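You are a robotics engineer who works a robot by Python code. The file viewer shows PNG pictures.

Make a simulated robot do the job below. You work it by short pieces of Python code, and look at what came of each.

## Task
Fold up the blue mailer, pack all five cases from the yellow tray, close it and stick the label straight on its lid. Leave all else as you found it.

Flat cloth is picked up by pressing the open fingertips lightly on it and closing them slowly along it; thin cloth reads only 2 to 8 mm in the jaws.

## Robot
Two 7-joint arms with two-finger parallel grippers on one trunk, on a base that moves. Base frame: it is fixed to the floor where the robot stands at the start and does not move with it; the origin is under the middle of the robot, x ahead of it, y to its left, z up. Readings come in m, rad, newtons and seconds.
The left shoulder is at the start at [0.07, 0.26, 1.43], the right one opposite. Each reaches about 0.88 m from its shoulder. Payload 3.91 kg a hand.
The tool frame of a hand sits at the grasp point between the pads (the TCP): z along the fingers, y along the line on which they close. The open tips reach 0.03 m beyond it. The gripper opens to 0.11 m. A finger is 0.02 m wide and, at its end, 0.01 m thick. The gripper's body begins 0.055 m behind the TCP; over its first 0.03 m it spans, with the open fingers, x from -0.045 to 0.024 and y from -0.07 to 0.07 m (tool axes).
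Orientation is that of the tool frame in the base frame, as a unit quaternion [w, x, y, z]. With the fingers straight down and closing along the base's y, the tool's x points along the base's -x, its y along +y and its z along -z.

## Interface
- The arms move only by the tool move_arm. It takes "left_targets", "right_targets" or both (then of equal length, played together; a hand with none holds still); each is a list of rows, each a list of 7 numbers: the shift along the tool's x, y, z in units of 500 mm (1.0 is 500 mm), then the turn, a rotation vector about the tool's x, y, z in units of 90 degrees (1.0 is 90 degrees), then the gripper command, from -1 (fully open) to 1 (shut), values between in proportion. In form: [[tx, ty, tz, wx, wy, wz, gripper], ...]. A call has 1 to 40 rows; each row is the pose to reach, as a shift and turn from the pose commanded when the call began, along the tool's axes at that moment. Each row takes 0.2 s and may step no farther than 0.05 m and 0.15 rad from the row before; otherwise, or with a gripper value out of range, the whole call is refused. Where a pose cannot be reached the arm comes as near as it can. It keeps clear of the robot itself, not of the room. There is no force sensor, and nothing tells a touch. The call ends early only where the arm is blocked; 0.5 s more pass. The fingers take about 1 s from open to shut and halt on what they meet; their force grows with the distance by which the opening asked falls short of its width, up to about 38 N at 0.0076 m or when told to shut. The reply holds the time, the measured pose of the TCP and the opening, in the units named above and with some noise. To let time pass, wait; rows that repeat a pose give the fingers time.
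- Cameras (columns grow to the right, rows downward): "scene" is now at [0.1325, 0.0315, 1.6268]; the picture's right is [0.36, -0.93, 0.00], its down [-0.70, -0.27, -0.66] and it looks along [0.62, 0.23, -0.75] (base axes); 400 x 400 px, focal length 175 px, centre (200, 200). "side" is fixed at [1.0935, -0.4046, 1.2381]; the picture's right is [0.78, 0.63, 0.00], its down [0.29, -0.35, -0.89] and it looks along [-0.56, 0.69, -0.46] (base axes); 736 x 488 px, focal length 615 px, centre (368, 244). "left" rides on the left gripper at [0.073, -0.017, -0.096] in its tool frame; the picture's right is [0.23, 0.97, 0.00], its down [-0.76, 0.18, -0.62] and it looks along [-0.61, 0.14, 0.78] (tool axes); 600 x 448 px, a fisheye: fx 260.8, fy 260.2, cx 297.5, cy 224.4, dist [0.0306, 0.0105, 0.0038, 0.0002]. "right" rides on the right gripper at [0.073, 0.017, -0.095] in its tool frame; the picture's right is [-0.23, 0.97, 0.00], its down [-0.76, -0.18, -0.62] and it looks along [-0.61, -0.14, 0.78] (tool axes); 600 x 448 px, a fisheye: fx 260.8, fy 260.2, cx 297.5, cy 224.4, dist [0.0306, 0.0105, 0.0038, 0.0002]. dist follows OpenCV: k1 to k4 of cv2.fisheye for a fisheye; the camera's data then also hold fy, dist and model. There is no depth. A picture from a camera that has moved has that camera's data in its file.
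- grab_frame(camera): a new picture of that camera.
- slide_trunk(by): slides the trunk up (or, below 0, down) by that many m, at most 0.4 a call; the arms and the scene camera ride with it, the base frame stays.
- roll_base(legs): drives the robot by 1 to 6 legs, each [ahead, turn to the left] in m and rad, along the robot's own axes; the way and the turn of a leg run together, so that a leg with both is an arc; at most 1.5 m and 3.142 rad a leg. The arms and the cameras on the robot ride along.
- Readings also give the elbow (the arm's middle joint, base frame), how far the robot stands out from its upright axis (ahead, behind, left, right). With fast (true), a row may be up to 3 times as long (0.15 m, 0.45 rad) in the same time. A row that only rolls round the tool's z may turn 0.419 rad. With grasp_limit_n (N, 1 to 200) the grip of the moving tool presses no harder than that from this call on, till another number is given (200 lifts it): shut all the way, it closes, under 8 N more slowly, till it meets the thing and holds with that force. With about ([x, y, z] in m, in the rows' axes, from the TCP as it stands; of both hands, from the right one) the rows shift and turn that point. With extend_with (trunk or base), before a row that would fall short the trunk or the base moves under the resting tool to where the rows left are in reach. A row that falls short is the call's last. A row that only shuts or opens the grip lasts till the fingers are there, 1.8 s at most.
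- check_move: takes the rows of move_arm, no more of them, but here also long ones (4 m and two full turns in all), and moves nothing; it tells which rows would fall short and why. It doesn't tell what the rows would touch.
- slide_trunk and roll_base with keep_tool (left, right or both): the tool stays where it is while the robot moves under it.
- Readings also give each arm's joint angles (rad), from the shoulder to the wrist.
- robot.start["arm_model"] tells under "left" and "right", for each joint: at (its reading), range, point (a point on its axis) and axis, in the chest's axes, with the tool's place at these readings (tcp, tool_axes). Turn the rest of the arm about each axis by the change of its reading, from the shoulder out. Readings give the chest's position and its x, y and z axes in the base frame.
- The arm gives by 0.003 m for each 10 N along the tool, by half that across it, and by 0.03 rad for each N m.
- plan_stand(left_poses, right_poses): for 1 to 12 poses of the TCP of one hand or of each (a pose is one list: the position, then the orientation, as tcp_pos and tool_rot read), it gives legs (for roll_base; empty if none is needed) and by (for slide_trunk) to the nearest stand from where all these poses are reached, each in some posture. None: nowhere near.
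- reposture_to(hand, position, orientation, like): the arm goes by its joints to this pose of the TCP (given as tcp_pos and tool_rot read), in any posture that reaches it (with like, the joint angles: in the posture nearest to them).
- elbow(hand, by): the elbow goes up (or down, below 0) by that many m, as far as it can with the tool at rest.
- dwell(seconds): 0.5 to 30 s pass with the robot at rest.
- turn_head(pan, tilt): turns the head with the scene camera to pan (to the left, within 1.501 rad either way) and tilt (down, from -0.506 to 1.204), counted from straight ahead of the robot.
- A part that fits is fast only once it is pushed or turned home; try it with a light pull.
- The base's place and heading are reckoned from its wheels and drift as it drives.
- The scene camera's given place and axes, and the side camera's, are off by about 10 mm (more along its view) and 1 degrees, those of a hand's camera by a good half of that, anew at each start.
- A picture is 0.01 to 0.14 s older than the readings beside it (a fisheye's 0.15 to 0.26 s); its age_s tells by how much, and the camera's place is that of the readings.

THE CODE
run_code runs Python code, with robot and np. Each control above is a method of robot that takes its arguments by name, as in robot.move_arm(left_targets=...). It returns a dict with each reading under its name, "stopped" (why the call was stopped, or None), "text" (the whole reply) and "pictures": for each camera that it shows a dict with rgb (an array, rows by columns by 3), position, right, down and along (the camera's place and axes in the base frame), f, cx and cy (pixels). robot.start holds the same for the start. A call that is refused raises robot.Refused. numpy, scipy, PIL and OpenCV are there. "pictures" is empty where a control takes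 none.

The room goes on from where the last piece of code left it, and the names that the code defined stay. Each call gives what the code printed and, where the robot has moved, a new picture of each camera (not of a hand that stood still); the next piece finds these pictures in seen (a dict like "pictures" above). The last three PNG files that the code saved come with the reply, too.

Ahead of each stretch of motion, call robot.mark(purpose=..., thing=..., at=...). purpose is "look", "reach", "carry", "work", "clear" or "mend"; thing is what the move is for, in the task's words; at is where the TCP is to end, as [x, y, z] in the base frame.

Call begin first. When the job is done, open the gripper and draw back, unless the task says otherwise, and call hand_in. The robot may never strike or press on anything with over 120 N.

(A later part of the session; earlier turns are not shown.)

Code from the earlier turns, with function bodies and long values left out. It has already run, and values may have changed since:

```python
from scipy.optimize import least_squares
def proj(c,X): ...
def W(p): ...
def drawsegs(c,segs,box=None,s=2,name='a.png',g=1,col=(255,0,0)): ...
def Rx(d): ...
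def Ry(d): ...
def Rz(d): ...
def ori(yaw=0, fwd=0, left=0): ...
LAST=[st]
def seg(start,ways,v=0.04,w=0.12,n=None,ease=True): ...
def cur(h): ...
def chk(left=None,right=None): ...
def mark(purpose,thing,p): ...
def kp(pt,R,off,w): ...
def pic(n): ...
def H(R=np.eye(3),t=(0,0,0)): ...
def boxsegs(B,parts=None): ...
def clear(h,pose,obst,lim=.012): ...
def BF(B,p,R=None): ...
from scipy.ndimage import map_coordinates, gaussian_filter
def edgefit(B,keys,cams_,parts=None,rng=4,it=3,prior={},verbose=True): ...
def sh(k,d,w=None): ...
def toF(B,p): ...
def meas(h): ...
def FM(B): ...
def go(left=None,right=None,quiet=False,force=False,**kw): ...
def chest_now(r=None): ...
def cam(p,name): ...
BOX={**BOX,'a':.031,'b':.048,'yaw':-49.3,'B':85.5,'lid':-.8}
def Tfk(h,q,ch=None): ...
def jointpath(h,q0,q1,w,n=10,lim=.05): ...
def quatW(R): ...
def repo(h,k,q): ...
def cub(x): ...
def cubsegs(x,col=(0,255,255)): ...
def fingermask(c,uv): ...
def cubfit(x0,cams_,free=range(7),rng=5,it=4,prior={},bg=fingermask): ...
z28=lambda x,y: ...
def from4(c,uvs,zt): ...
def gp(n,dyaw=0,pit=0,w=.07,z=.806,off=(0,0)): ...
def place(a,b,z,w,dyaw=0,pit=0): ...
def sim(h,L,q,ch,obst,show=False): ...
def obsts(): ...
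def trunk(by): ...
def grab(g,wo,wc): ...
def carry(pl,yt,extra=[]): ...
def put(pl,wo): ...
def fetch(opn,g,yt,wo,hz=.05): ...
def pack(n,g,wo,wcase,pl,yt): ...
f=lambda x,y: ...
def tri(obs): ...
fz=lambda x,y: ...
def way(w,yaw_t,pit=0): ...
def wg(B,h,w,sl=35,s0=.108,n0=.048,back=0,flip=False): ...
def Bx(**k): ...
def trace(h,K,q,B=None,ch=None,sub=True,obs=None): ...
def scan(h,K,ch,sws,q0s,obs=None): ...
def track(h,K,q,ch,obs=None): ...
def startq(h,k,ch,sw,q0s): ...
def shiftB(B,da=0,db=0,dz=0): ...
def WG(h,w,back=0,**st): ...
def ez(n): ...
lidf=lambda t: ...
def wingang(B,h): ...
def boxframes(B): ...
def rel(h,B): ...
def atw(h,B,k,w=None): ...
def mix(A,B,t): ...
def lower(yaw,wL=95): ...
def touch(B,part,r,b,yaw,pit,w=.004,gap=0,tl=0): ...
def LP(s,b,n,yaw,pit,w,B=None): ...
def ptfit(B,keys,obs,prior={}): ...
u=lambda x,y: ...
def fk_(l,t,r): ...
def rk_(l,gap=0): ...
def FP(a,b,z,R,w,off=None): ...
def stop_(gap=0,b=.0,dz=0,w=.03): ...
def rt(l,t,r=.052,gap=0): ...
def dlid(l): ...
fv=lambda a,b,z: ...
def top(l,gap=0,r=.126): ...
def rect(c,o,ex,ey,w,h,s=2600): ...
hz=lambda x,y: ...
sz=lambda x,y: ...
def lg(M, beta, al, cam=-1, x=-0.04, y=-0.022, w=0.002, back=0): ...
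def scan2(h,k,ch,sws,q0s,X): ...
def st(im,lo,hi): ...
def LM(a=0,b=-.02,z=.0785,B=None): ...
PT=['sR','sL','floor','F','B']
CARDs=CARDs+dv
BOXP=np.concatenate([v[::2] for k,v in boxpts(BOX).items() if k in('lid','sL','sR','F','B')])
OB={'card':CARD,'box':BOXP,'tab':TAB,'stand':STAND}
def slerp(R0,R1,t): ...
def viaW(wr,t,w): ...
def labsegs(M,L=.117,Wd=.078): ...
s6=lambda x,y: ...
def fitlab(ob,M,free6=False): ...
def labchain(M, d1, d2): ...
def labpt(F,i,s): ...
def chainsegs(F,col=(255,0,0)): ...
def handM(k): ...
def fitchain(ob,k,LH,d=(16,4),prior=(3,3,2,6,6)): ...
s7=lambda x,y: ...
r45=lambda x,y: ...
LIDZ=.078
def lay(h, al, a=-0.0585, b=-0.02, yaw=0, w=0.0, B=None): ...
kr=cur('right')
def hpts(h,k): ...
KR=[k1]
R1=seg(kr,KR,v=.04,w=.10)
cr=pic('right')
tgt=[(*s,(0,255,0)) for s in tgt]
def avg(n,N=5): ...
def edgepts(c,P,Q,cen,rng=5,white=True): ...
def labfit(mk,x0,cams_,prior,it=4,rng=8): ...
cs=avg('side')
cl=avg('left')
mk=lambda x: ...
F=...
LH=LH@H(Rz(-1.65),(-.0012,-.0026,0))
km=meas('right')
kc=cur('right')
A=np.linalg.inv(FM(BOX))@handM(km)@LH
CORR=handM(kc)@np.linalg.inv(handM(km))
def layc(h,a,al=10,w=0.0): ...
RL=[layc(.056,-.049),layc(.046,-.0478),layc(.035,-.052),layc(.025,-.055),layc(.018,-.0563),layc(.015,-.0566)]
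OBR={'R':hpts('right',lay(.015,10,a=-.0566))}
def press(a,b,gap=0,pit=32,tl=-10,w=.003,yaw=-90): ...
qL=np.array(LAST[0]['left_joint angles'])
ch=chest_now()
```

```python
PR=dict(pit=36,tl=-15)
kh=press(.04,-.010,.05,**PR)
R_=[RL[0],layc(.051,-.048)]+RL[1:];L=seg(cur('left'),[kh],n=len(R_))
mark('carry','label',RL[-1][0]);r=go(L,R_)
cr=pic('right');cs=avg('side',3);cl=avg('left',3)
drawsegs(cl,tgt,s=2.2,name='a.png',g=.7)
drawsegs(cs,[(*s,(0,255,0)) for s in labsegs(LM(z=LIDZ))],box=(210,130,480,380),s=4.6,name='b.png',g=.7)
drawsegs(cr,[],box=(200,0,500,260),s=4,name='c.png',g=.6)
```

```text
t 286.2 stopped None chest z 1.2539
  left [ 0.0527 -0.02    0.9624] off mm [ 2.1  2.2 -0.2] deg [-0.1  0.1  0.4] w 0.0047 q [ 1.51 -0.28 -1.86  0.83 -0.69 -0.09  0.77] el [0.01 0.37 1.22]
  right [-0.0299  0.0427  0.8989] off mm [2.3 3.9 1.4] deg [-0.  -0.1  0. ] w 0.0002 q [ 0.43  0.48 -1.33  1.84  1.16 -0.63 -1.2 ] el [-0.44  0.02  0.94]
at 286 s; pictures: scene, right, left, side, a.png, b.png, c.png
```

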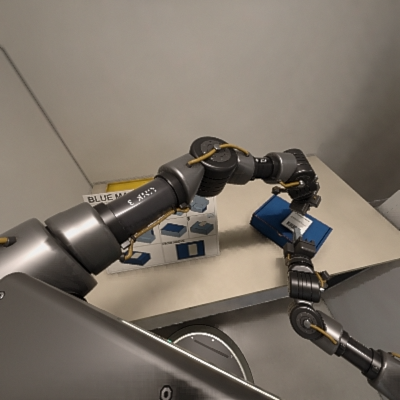

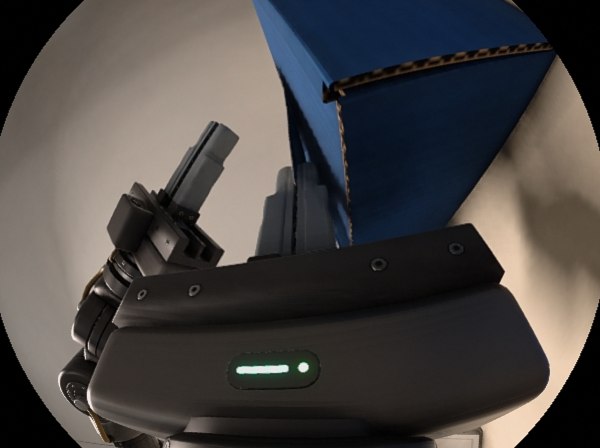

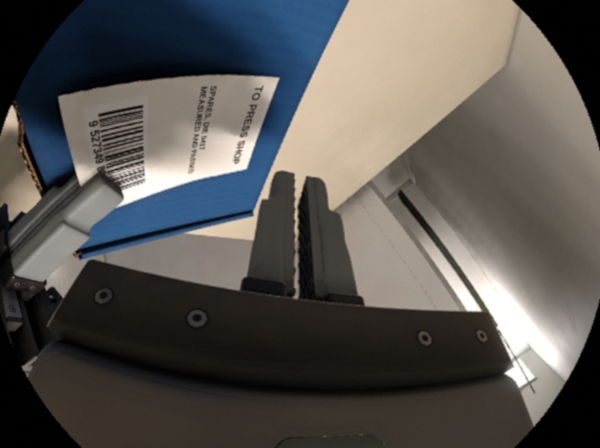

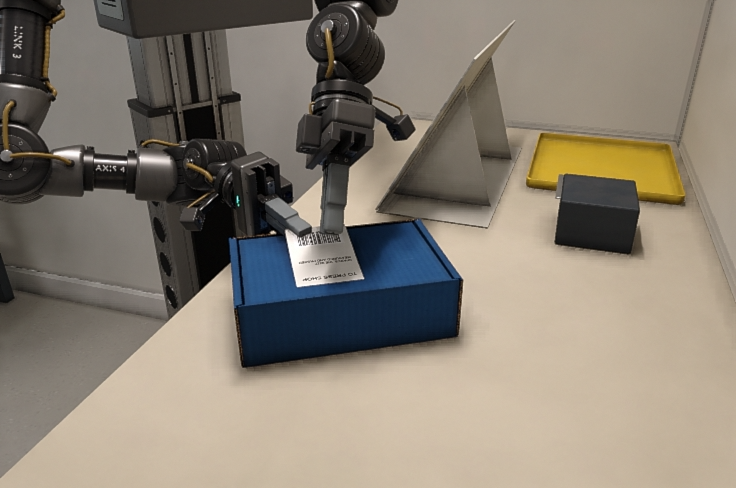

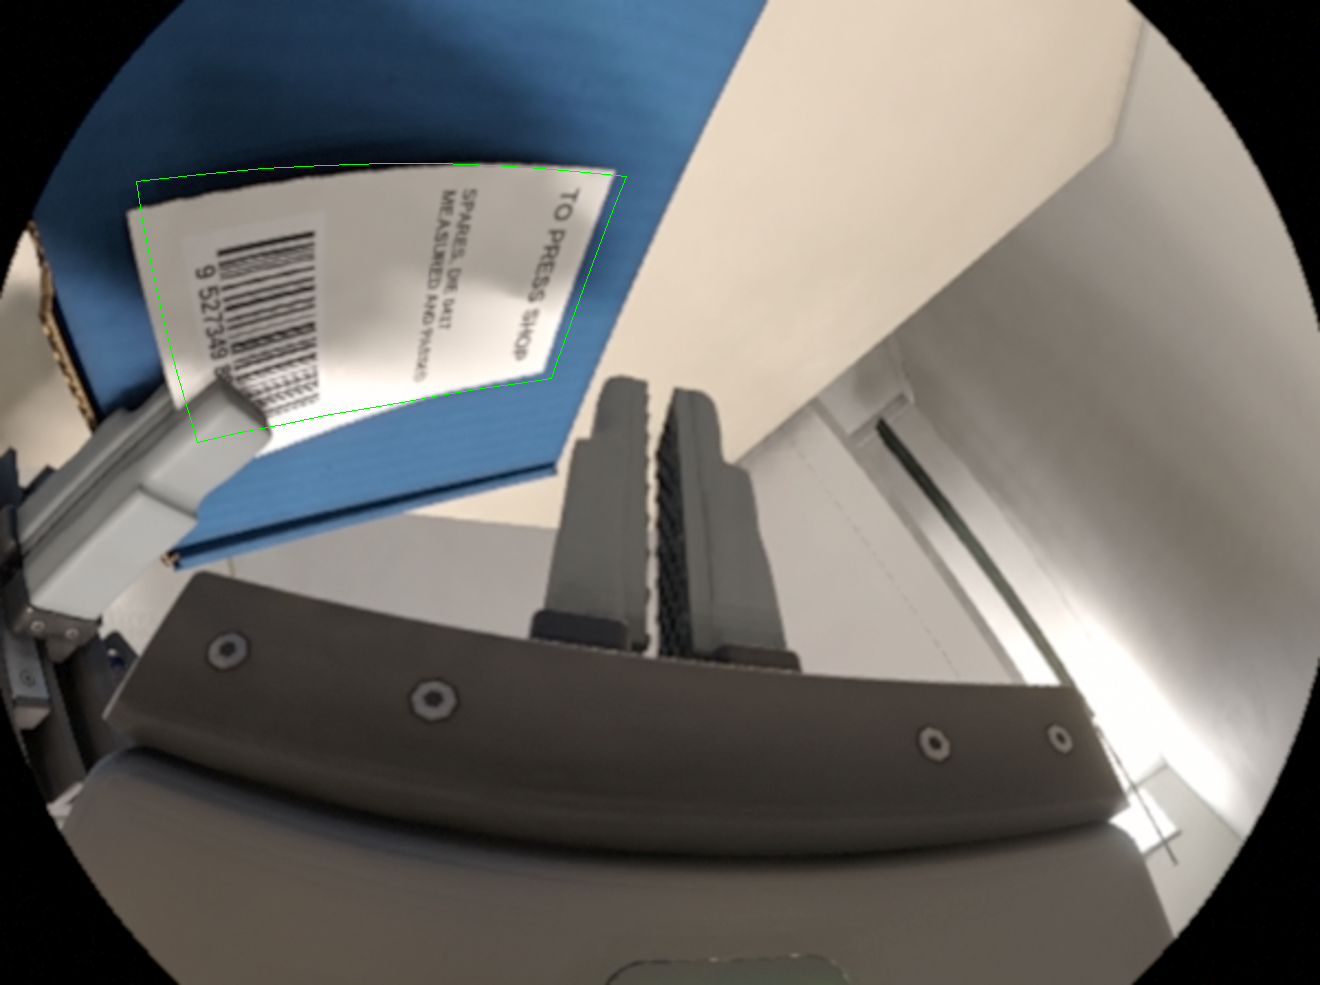

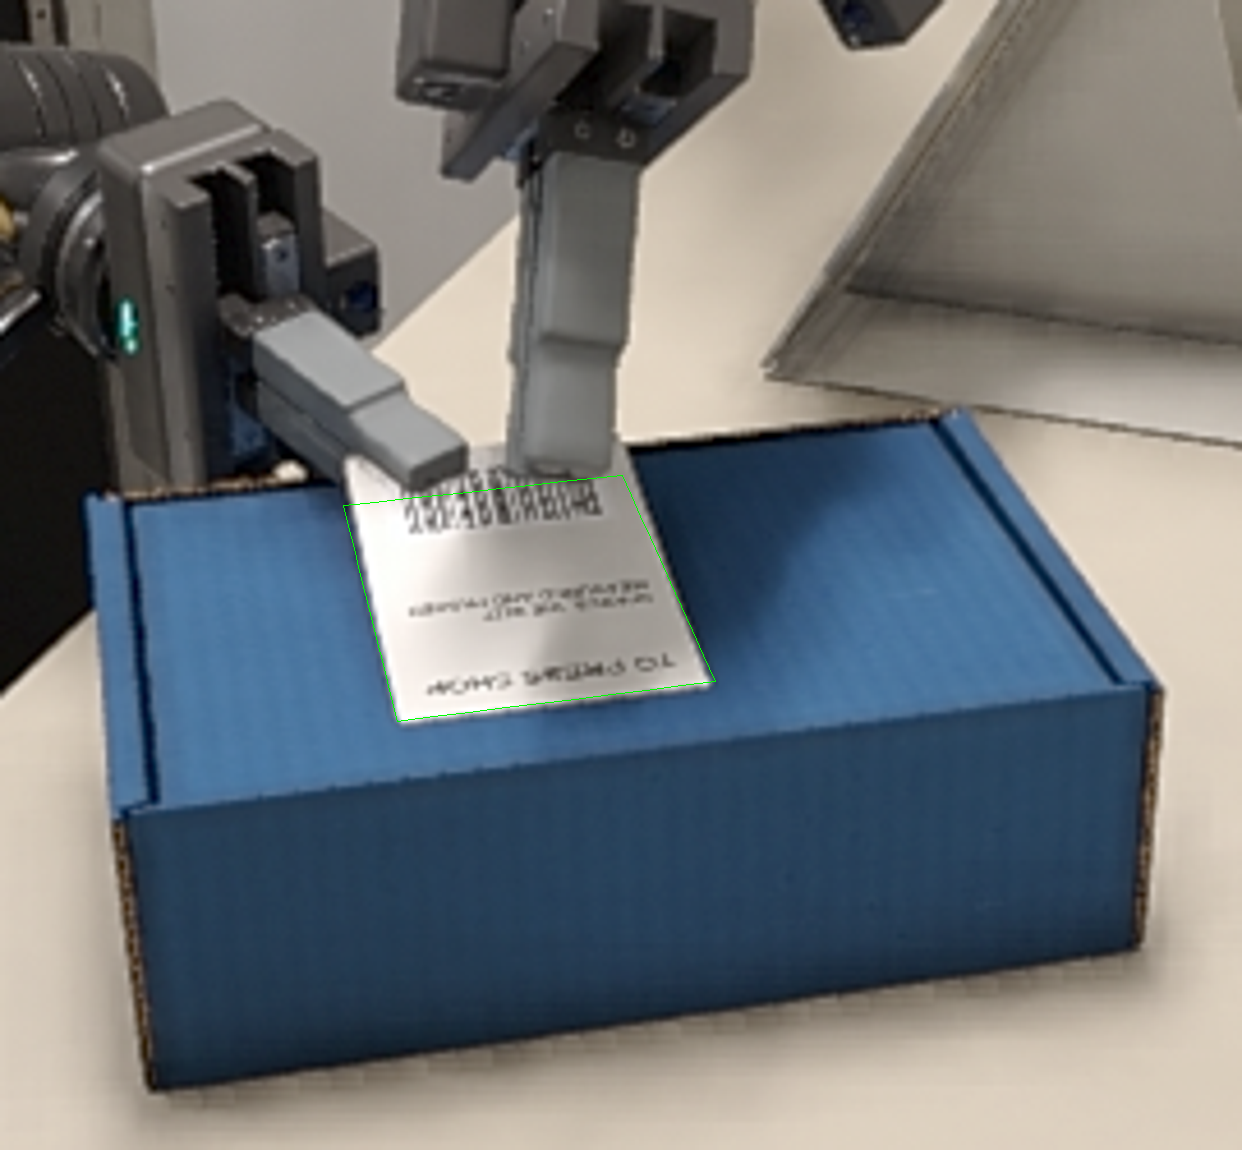

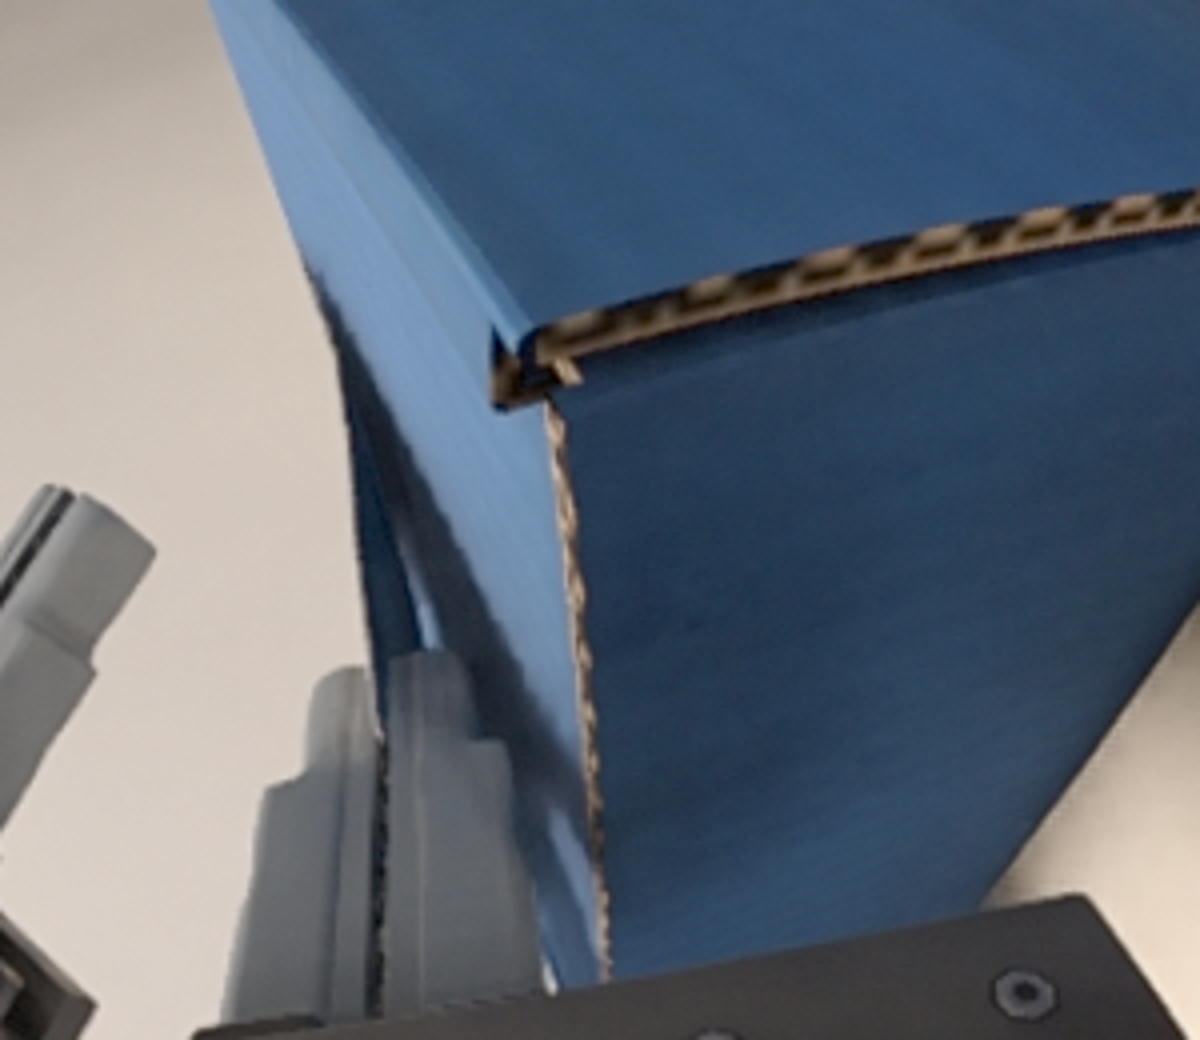

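```python
cL=np.array([-.002,-.002,0])
k1=sh(press(.04,-.012,-.002,**PR),cL)
mark('work','label',k1[0]);r=go(seg(cur('left'),[sh(k1,[0,0,.012])],v=.025)+[sh(k1,[0,0,.004]),k1])
cr=pic('right');cs=avg('side',3);cl=avg('left',3)
drawsegs(cl,tgt,s=2.2,name='a.png',g=.7)
drawsegs(cs,[(*s,(0,255,0)) for s in labsegs(LM(z=LIDZ))],box=(210,130,480,380),s=4.6,name='b.png',g=.7)
m=meas('left');print(min(toF(BOX,m[0]+m[1]@[sx*.01,sy*.0115,.03])[2] for sx in(1,-1) for sy in(1,-1)))
```

```text
t 287.3 stopped None chest z 1.2548
  left [ 0.0474 -0.0248  0.9128] off mm [0.5 0.4 2.2] deg [-0.   0.1  0.3] w 0.0041 q [ 1.4  -0.32 -1.9   0.7  -0.62 -0.08  0.7 ] el [-0.01  0.36  1.19]
  right [-0.0299  0.0423  0.8989] off mm [2.2 3.5 1.4] deg [-0.1 -0.  -0. ] w 0.0002 q [ 0.44  0.48 -1.33  1.84  1.16 -0.63 -1.19] el [-0.44  0.02  0.94]
0.07723553272092987
at 287 s; pictures: scene, left, side, a.png, b.png
```

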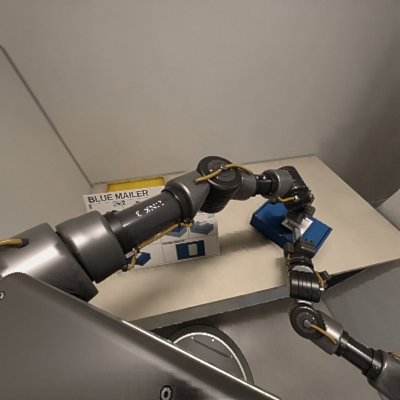

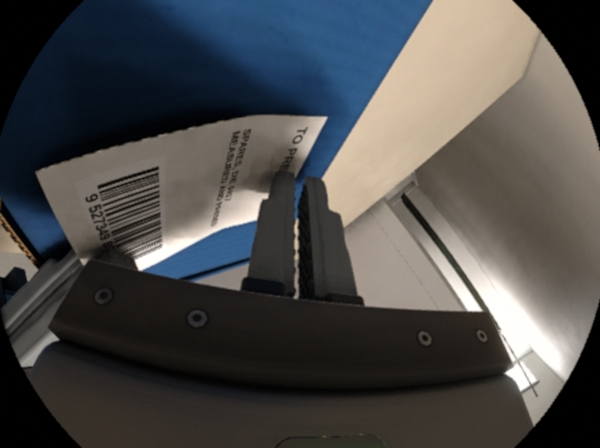

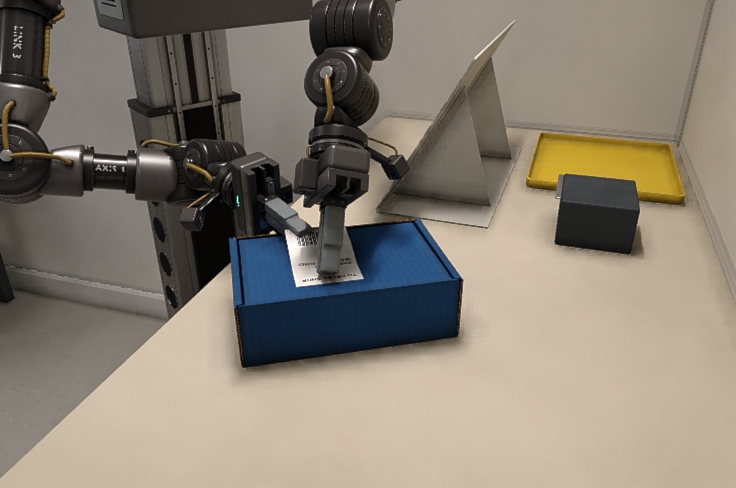

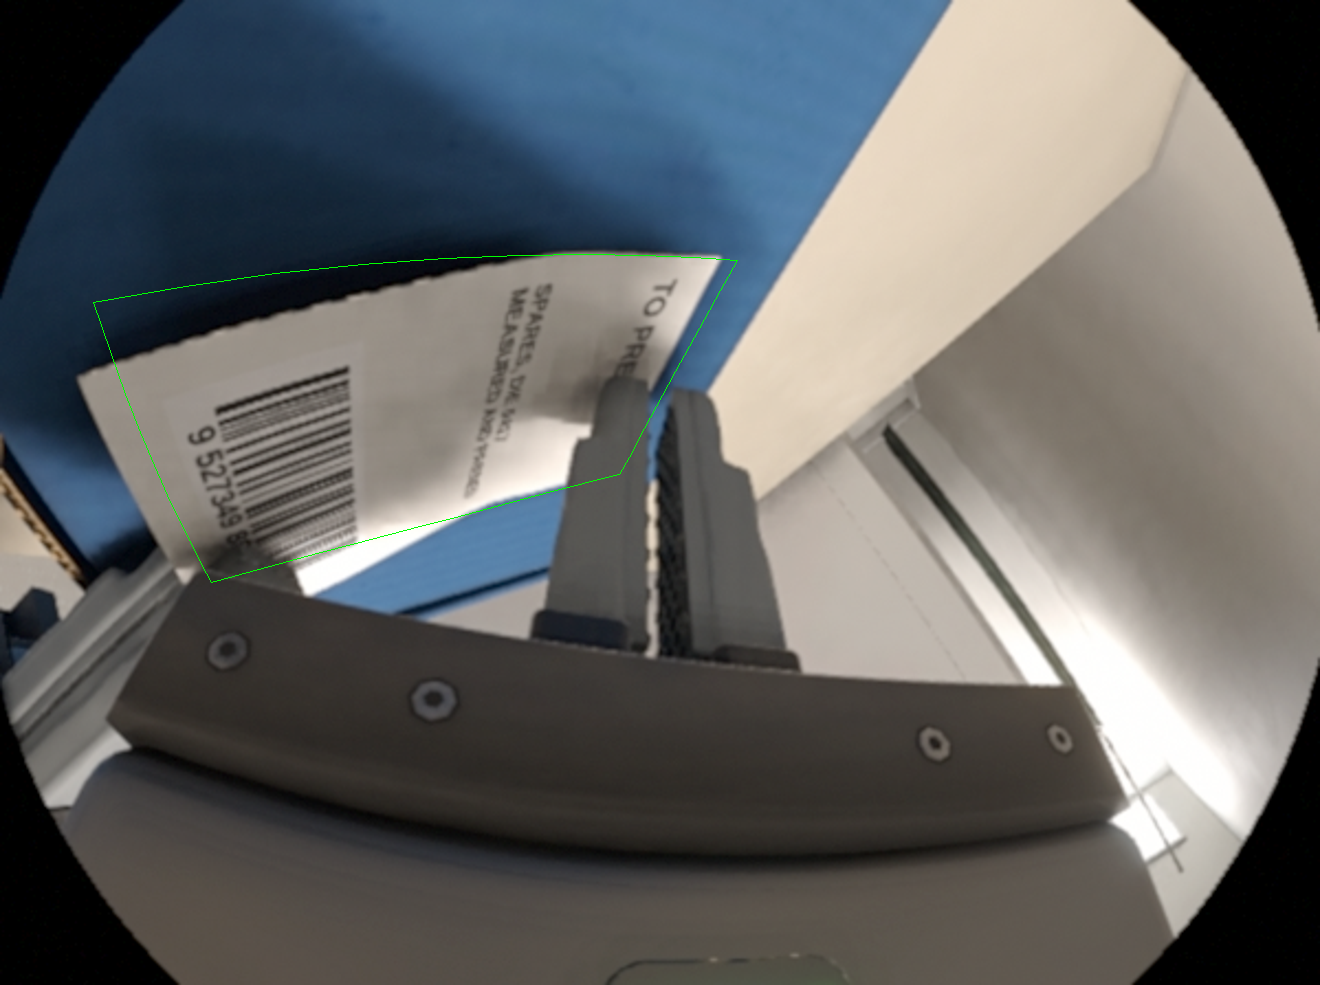

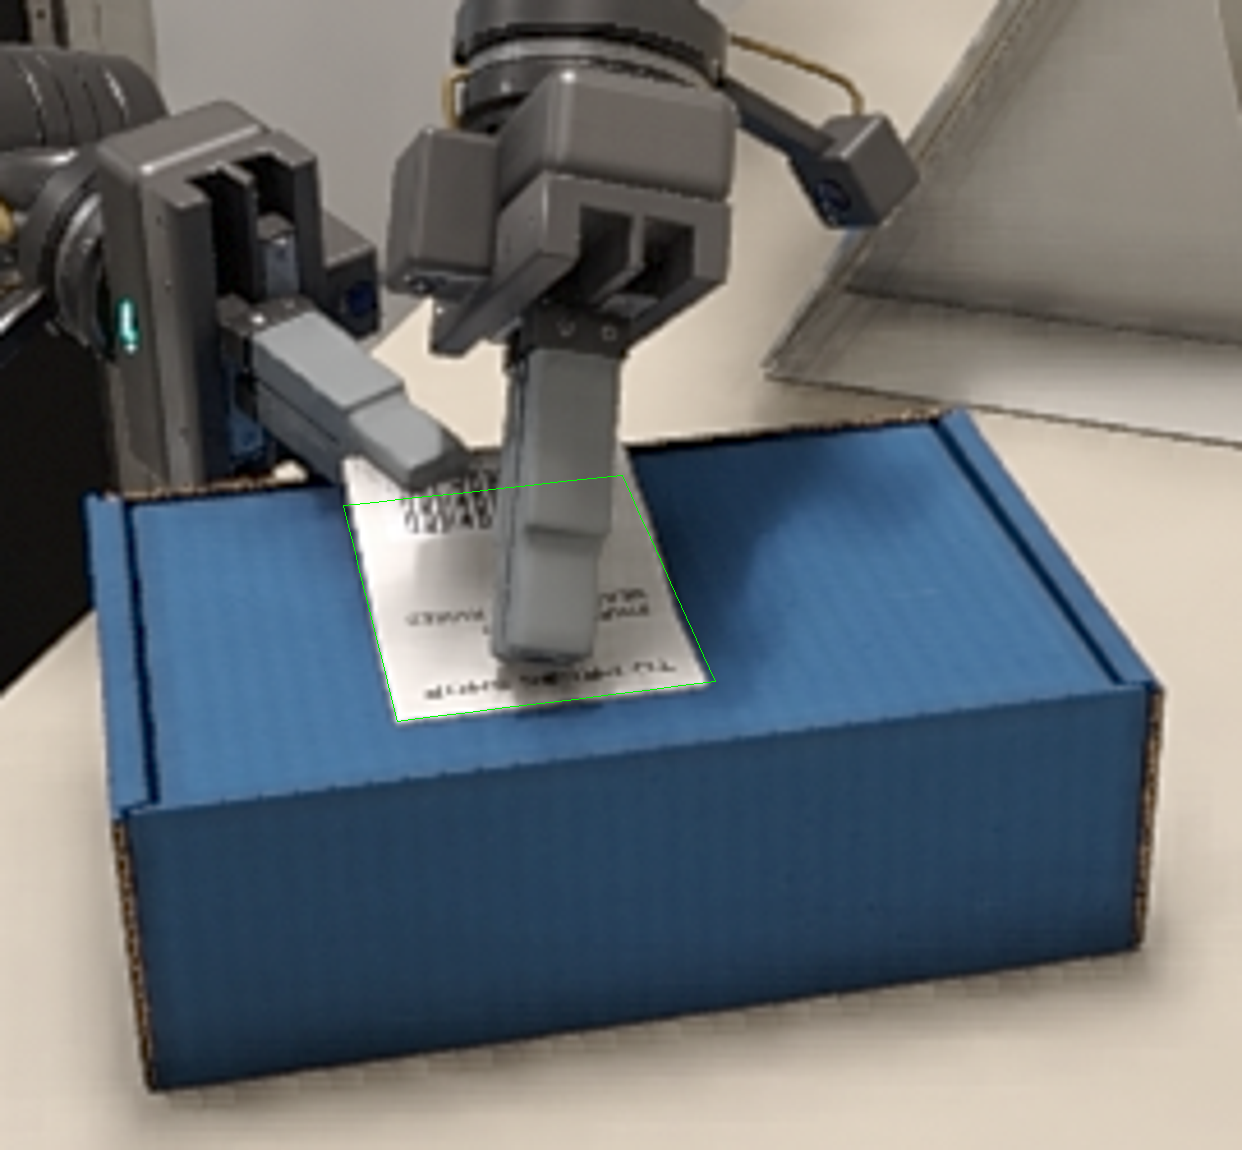

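```python
print(BOX, PR, cL)
for h in ['left','right']:
    p=cur(h); m=meas(h)
    print(h,np.round(p[0],4),np.round(m[0],4),p[2],m[2]); print(np.round(p[1],3))
```

```text
{'a': 0.0438, 'b': 0.0098, 'yaw': -58.7, 'z': 0.803, 'F': 88.7, 'B': 90, 'lid': 91, 'tuck': 89, 'wL': 89, 'wR': 89, 'eFL': 90, 'eFR': 90, 'eBL': 90, 'eBR': 90, 'sL': 90, 'sR': 90, 'iL': 180, 'iR': 180, 'pitch': 0, 'roll': 0, 'tp': 0, 'tr': 0} {'pit': 36, 'tl': -15} [-0.002 -0.002  0.   ]
left [ 0.0469 -0.0252  0.9106] [ 0.0474 -0.0248  0.9128] 0.003 0.0041
[[ 0.825  0.55   0.126]
 [ 0.502 -0.612 -0.611]
 [-0.259  0.568 -0.781]]
right [-0.0321  0.0388  0.8975] [-0.0299  0.0423  0.8989] 0.0 0.0002
[[-0.505 -0.092  0.858]
 [-0.859  0.153 -0.489]
 [-0.086 -0.984 -0.156]]
at 287 s; pictures: none, as the robot has not moved
```

```python
cs=avg('side',4);cr=avg('right',3);cl=avg('left',3)
uv=proj(cs,np.array([W(BF(BOX,[0,-.02,.078]))]))[0];print(uv)
x0,y0=int(uv[0]-130),int(uv[1]-100)
drawsegs(cs,tgt,(x0,y0,x0+260,y0+190),4,'a.png')
drawsegs(cr,tgt,None,1.6,'b.png')
drawsegs(cl,tgt,None,1.6,'c.png')
for h in['left','right']: print(h,toF(BOX,meas(h)[0]),toF(BOX,cur(h)[0]),LAST[0][h+'_joint_angles'] if h+'_joint_angles' in LAST[0] else [k for k in LAST[0]])
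```

```text
[322.2708 257.4353]
left [ 0.0314 -0.0149  0.1098] [ 0.0315 -0.0156  0.1076] ['stopped', 'text', 't', 'left_tcp_pos', 'left_tool_rot', 'left_gripper_width', 'left_joint angles', 'left_elbow', 'right_tcp_pos', 'right_tool_rot', 'right_gripper_width', 'right_joint angles', 'right_elbow', "left joints allow a turn about the tool's z of", 'trunk travel left (down, up)', 'robot x, y, heading', 'stands out', 'chest position', 'chest axes', 'head pan, tilt', 'pictures']
right [-0.066  -0.0461  0.0959] [-0.0642 -0.0498  0.0945] ['stopped', 'text', 't', 'left_tcp_pos', 'left_tool_rot', 'left_gripper_width', 'left_joint angles', 'left_elbow', 'right_tcp_pos', 'right_tool_rot', 'right_gripper_width', 'right_joint angles', 'right_elbow', "left joints allow a turn about the tool's z of", 'trunk travel left (down, up)', 'robot x, y, heading', 'stands out', 'chest position', 'chest axes', 'head pan, tilt', 'pictures']
at 287 s; pictures: a.png, b.png, c.png
```

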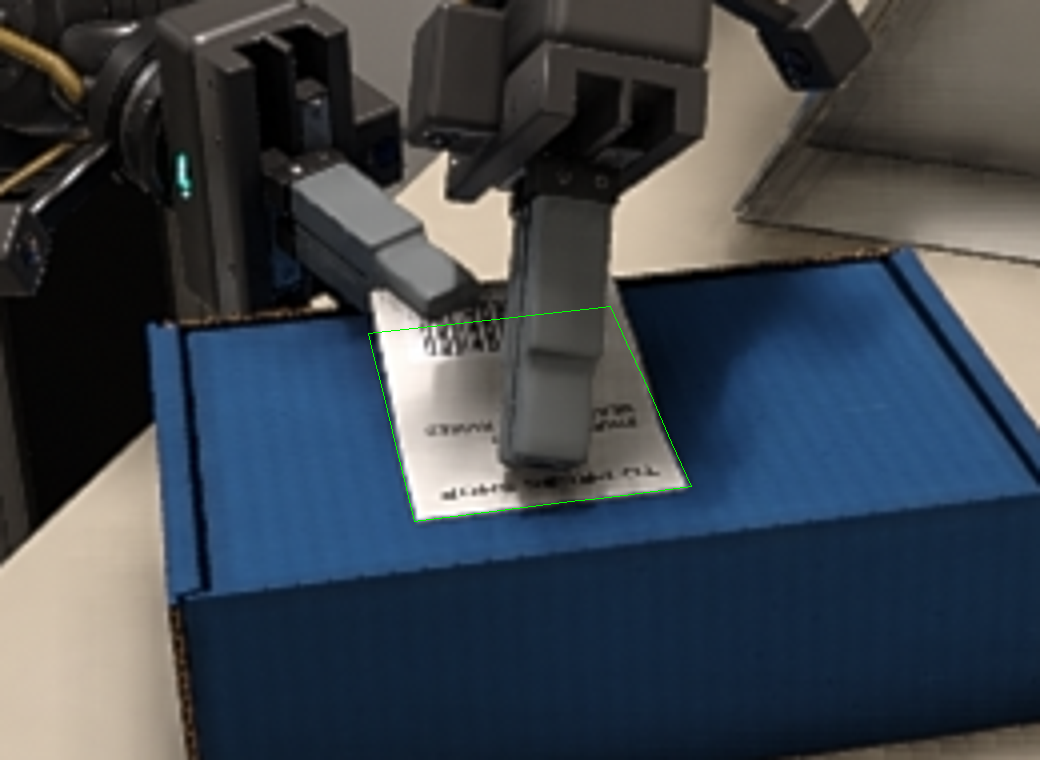

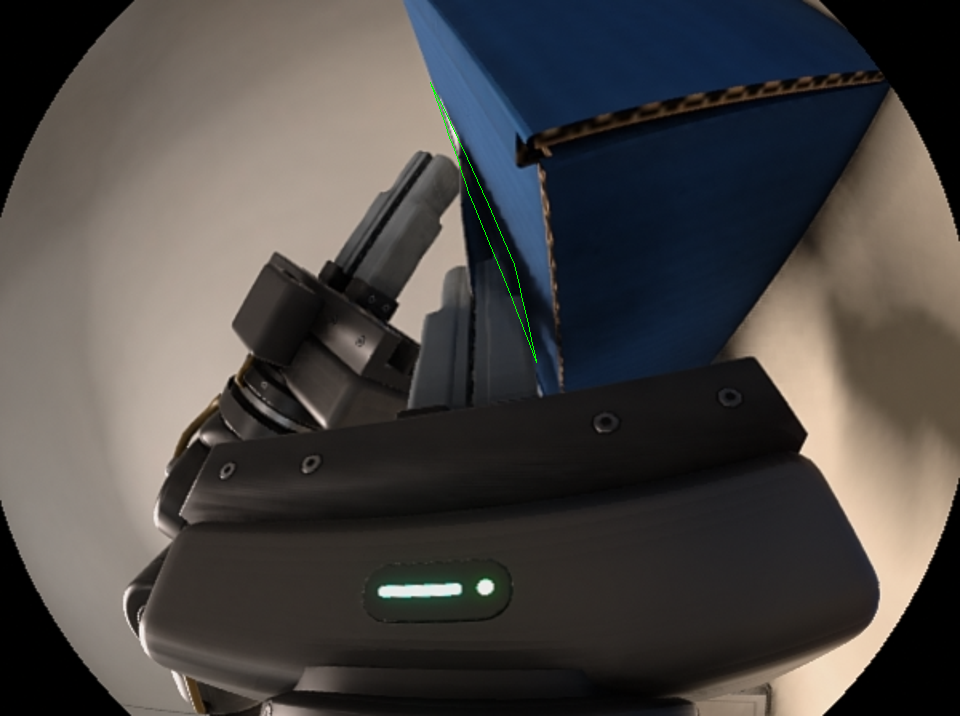

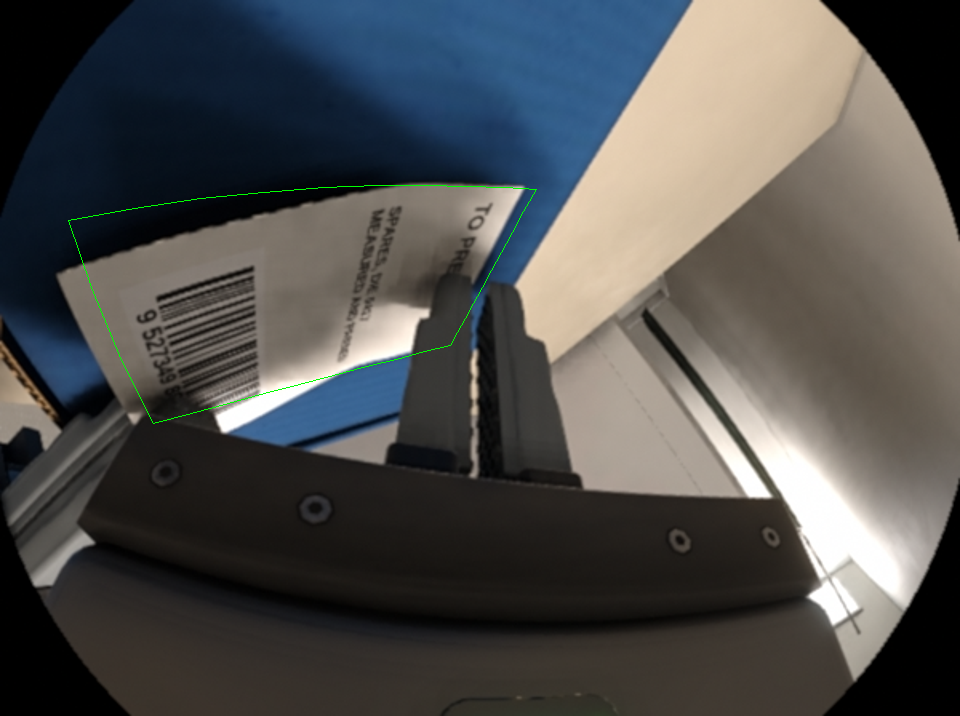

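```python
kr=cur('right');zr=kr[1][:,2]
r1=sh(kr,[0,0,.003],.008)
r2=sh(r1,-zr*.05,.010)
for end in ([-.10,.0,.05],[-.09,-.05,.06],[-.06,-.10,.08]):
    r3=sh(r2,end,.05)
    LR=seg(kr,[r1],n=1)+[r1]*2+seg(r1,[r2,r3],v=.03)
    print(np.round(r3[0],3),len(LR))
    sim('right',LR,np.array(LAST[0]['right_joint angles']),chest_now(),OB)
    chk(right=LR)
print(list(OB))
print(LAST[0]['left_joint angles'],LAST[0]['right_joint angles'])
```

```text
[-0.175  0.063  0.958] 10
arm (np.float64(0.073), 'j5', [-0.03, 0.04, 0.9]) err 0.0000 qmargin 0.03 sw -56 [ 0.2  0.6 -1.3  2.4  1.4 -0.5 -1.7] ['box:F+ 17', 'box:F+ 3', 'box:f+ 15', 'box:f+ 5', 'box:f+ 6']
check: every row is in reach
[-0.165  0.013  0.968] 10
arm (np.float64(0.073), 'j5', [-0.03, 0.04, 0.9]) err 0.0000 qmargin 0.11 sw -69 [ 0.3  0.8 -1.3  2.4  1.3 -0.6 -1.4] ['box:F+ 19', 'box:F+ 2', 'box:F+ 3', 'box:f+ 18', 'box:f+ 5']
check: every row is in reach
[-0.135 -0.037  0.988] 11
arm (np.float64(0.073), 'j5', [-0.03, 0.04, 0.9]) err 0.0000 qmargin 0.15 sw -76 [ 0.4  0.9 -1.3  2.3  1.2 -0.7 -1.2] ['box:F+ 19', 'box:F+ 2', 'box:F+ 3', 'box:f+ 19', 'box:f+ 5']
check: every row is in reach
['card', 'box', 'tab', 'stand']
[1.405, -0.325, -1.902, 0.705, -0.62, -0.077, 0.7] [0.435, 0.482, -1.333, 1.84, 1.155, -0.627, -1.194]
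at 287 s; pictures: scene, side
```

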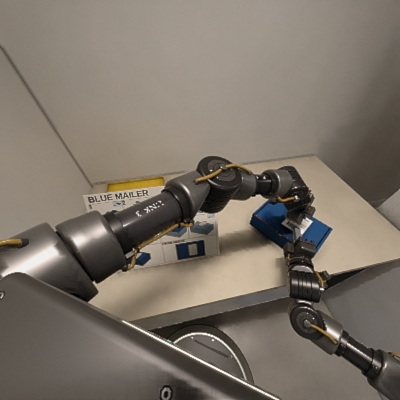

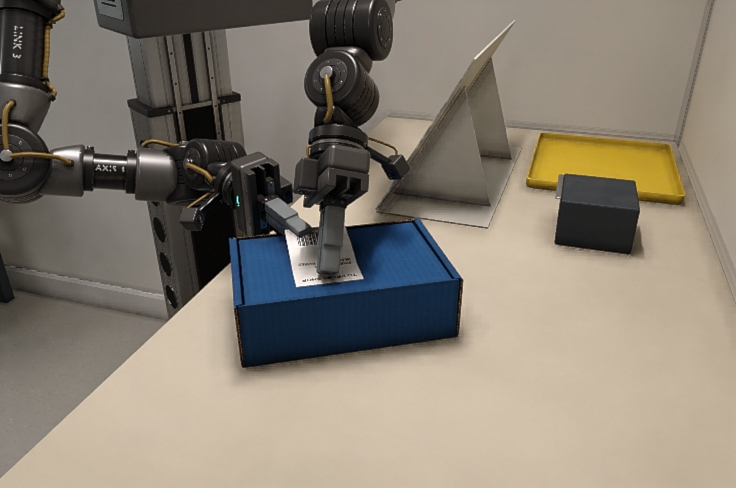

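```python
kl=cur('left');k2=sh(kl,[0,0,-.0015])
r3=sh(r2,[-.08,-.06,.06],.07)
mark('clear','label',r3[0])
r=go(left=[k2,k2],right=[r1,r1])
print(meas('right')[2])
if meas('right')[2]>.005:
    LR=seg(r1,[r2,r3],v=.03)
    r=go(right=LR)
cs=avg('side',3);drawsegs(cs,tgt,(x0,y0,x0+260,y0+190),4,'a.png')
cl=avg('left',2);drawsegs(cl,tgt,None,1.6,'c.png')
```

```text
t 288.1 stopped None chest z 1.2547
  left [ 0.0473 -0.0248  0.9125] off mm [0.4 0.5 3.4] deg [-0.2 -0.1  0.5] w 0.0039 q [ 1.4  -0.32 -1.9   0.7  -0.62 -0.08  0.7 ] el [-0.01  0.36  1.19]
  right [-0.0305  0.0427  0.9023] off mm [1.6 4.  1.8] deg [-0.1 -0.  -0. ] w 0.0082 q [ 0.44  0.48 -1.33  1.85  1.16 -0.63 -1.2 ] el [-0.44  0.02  0.94]
0.0082
t 290.1 stopped None chest z 1.2545
  left [ 0.0473 -0.0248  0.9125] off mm [0.4 0.5 3.4] deg [-0.2 -0.1  0.5] w 0.004 q [ 1.4  -0.33 -1.9   0.7  -0.62 -0.08  0.7 ] el [-0.01  0.36  1.19]
  right [-0.1534  0.0071  0.9702] off mm [1.7 3.9 1.9] deg [-0.1 -0.4  0.2] w 0.0699 q [ 0.17  0.76 -1.13  2.32  1.18 -0.61 -1.4 ] el [-0.56 -0.01  0.97]
at 290 s; pictures: scene, right, side, a.png, c.png
```

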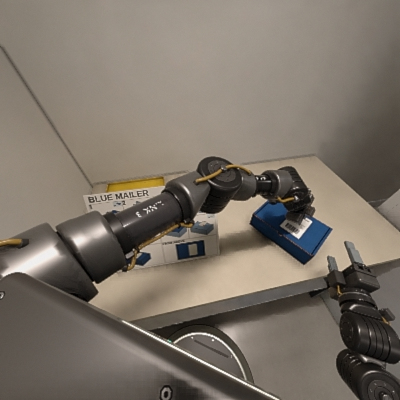

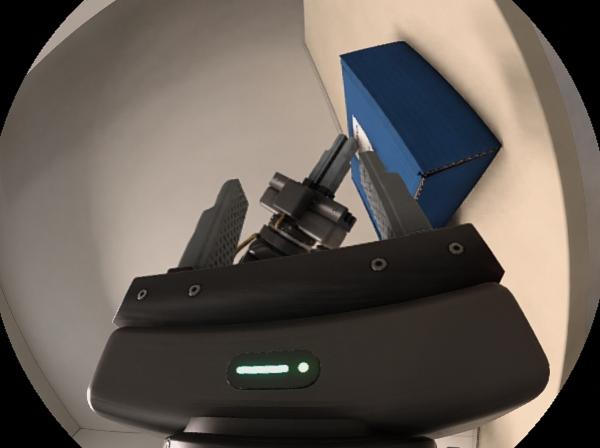

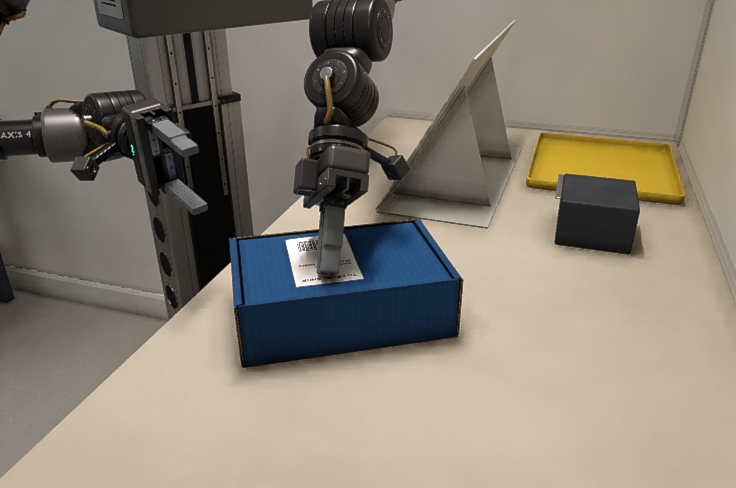

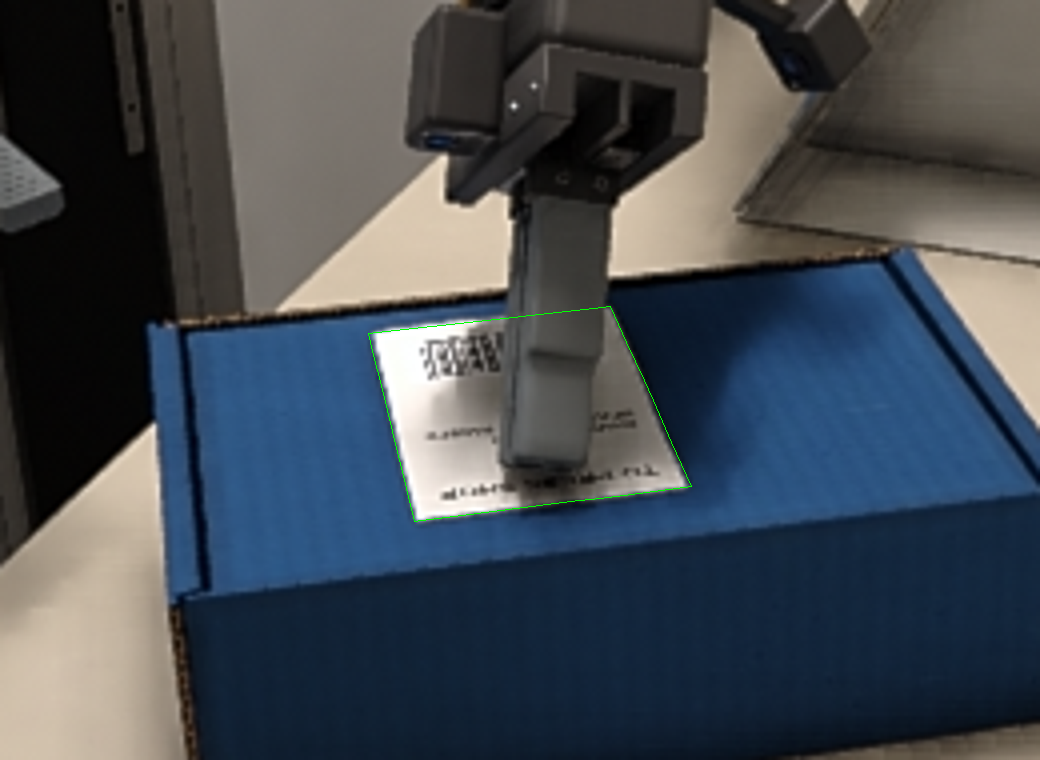

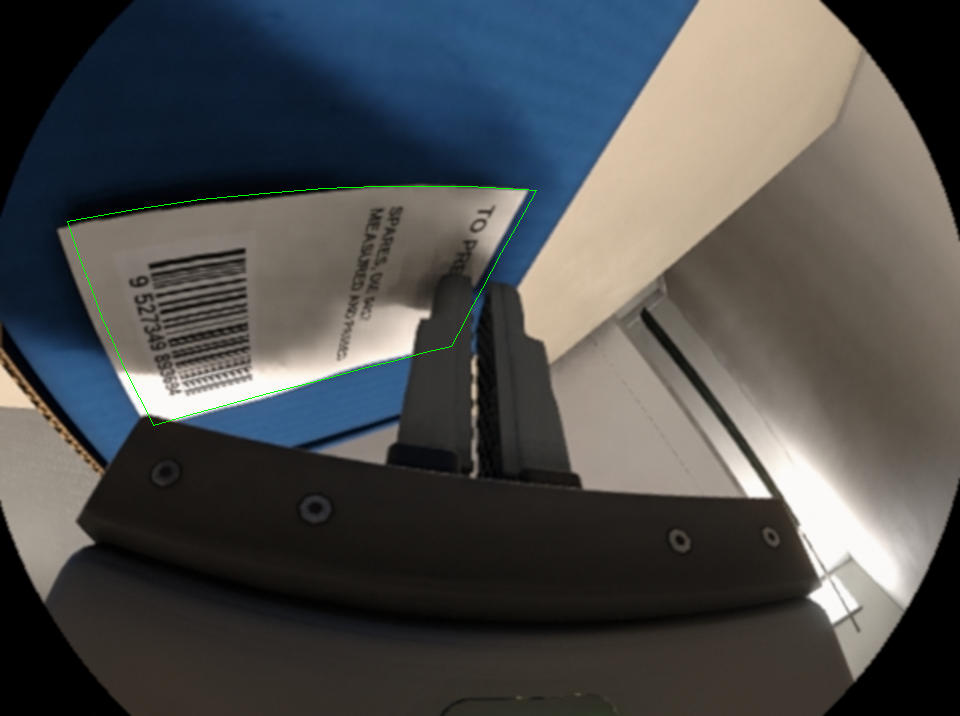

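```python
P_=lambda a,b,g:sh(press(a,b,g,**PR),cL)
kl=cur('left')
m1=P_(0,-.018,-.004)
LL=seg(kl,[P_(.04,-.012,.005),P_(.02,-.015,.010),P_(0,-.018,.005)],v=.02,ease=False)+[m1]
print(len(LL))
sim('left',LL+[P_(-.04,-.02,-.005)],np.array(LAST[0]['left_joint angles']),chest_now(),{'card':OB['card'],'stand':OB['stand']})
mark('work','label',m1[0])
r=go(left=LL)
cs=avg('side',3);drawsegs(cs,tgt,(x0,y0,x0+260,y0+190),4,'a.png')
```

```text
4
arm (np.float64(0.08), 'el', [-0.0, 0.04, 0.91]) err 0.0000 qmargin 0.10 sw 109 [ 1.4 -0.1 -1.9  1.2 -0.7 -0.4  0.9] []
t 291.4 stopped None chest z 1.255
  left [0.0213 0.0074 0.9105] off mm [0.3 1.6 2.5] deg [-0.3 -0.2  0.6] w 0.0039 q [ 1.43 -0.21 -1.9   1.03 -0.63 -0.26  0.82] el [0.03 0.39 1.19]
  right [-0.1539  0.0079  0.9674] off mm [ 1.1  4.7 -0.9] deg [-0.1 -0.4  0.2] w 0.0699 q [ 0.17  0.76 -1.13  2.32  1.17 -0.61 -1.39] el [-0.56 -0.01  0.97]
at 291 s; pictures: scene, left, side, a.png
```

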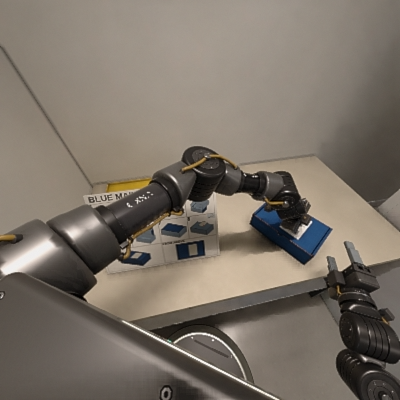

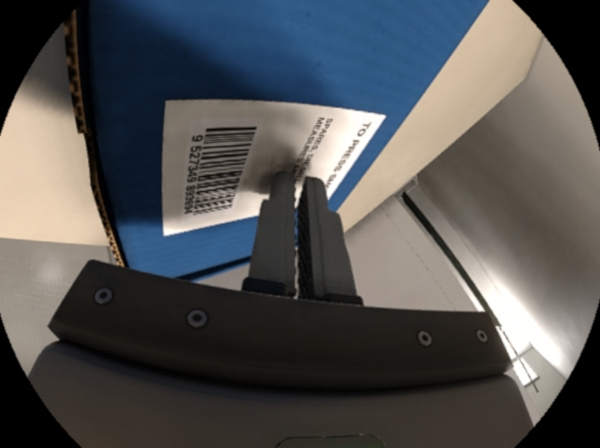

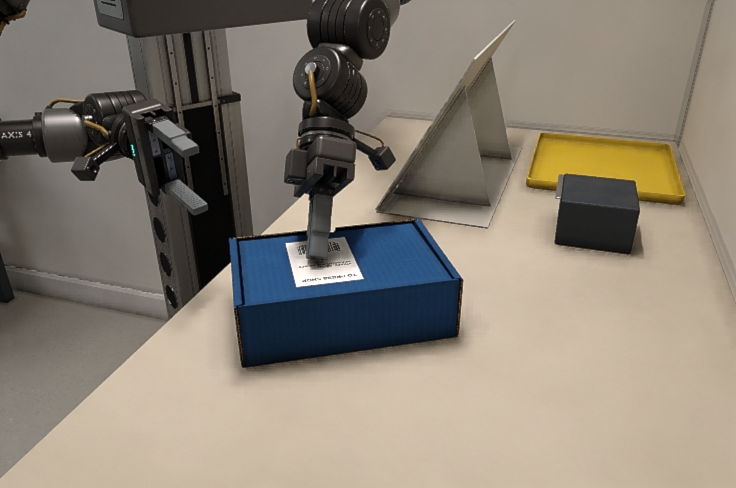

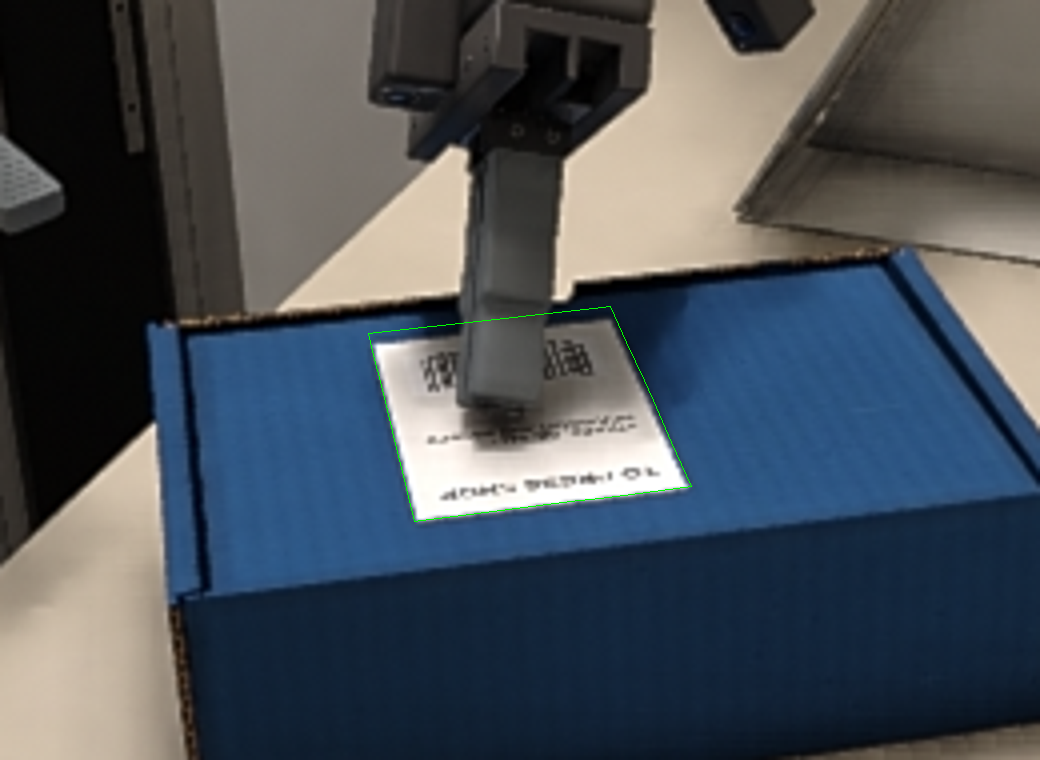

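```python
kl=cur('left')
m2=P_(-.04,-.02,-.0065)
LL=seg(kl,[P_(0,-.018,.004),P_(-.02,-.019,.009),P_(-.04,-.02,.003)],v=.02,ease=False)+[m2]
mark('work','label',m2[0])
r=go(left=LL)
cs=avg('side',3);drawsegs(cs,tgt,(x0,y0,x0+260,y0+190),4,'a.png')
```

```text
t 292.6 stopped None chest z 1.2559
  left [-0.0005  0.0409  0.9094] off mm [1.  1.9 4.5] deg [-0.4 -0.1  0.6] w 0.0042 q [ 1.43 -0.13 -1.88  1.25 -0.66 -0.39  0.88] el [0.05 0.41 1.2 ]
  right [-0.1543  0.0077  0.9696] off mm [0.7 4.5 1.3] deg [-0.1 -0.5  0.2] w 0.0699 q [ 0.17  0.76 -1.13  2.32  1.17 -0.61 -1.39] el [-0.56 -0.01  0.97]
at 293 s; pictures: scene, left, side, a.png
```

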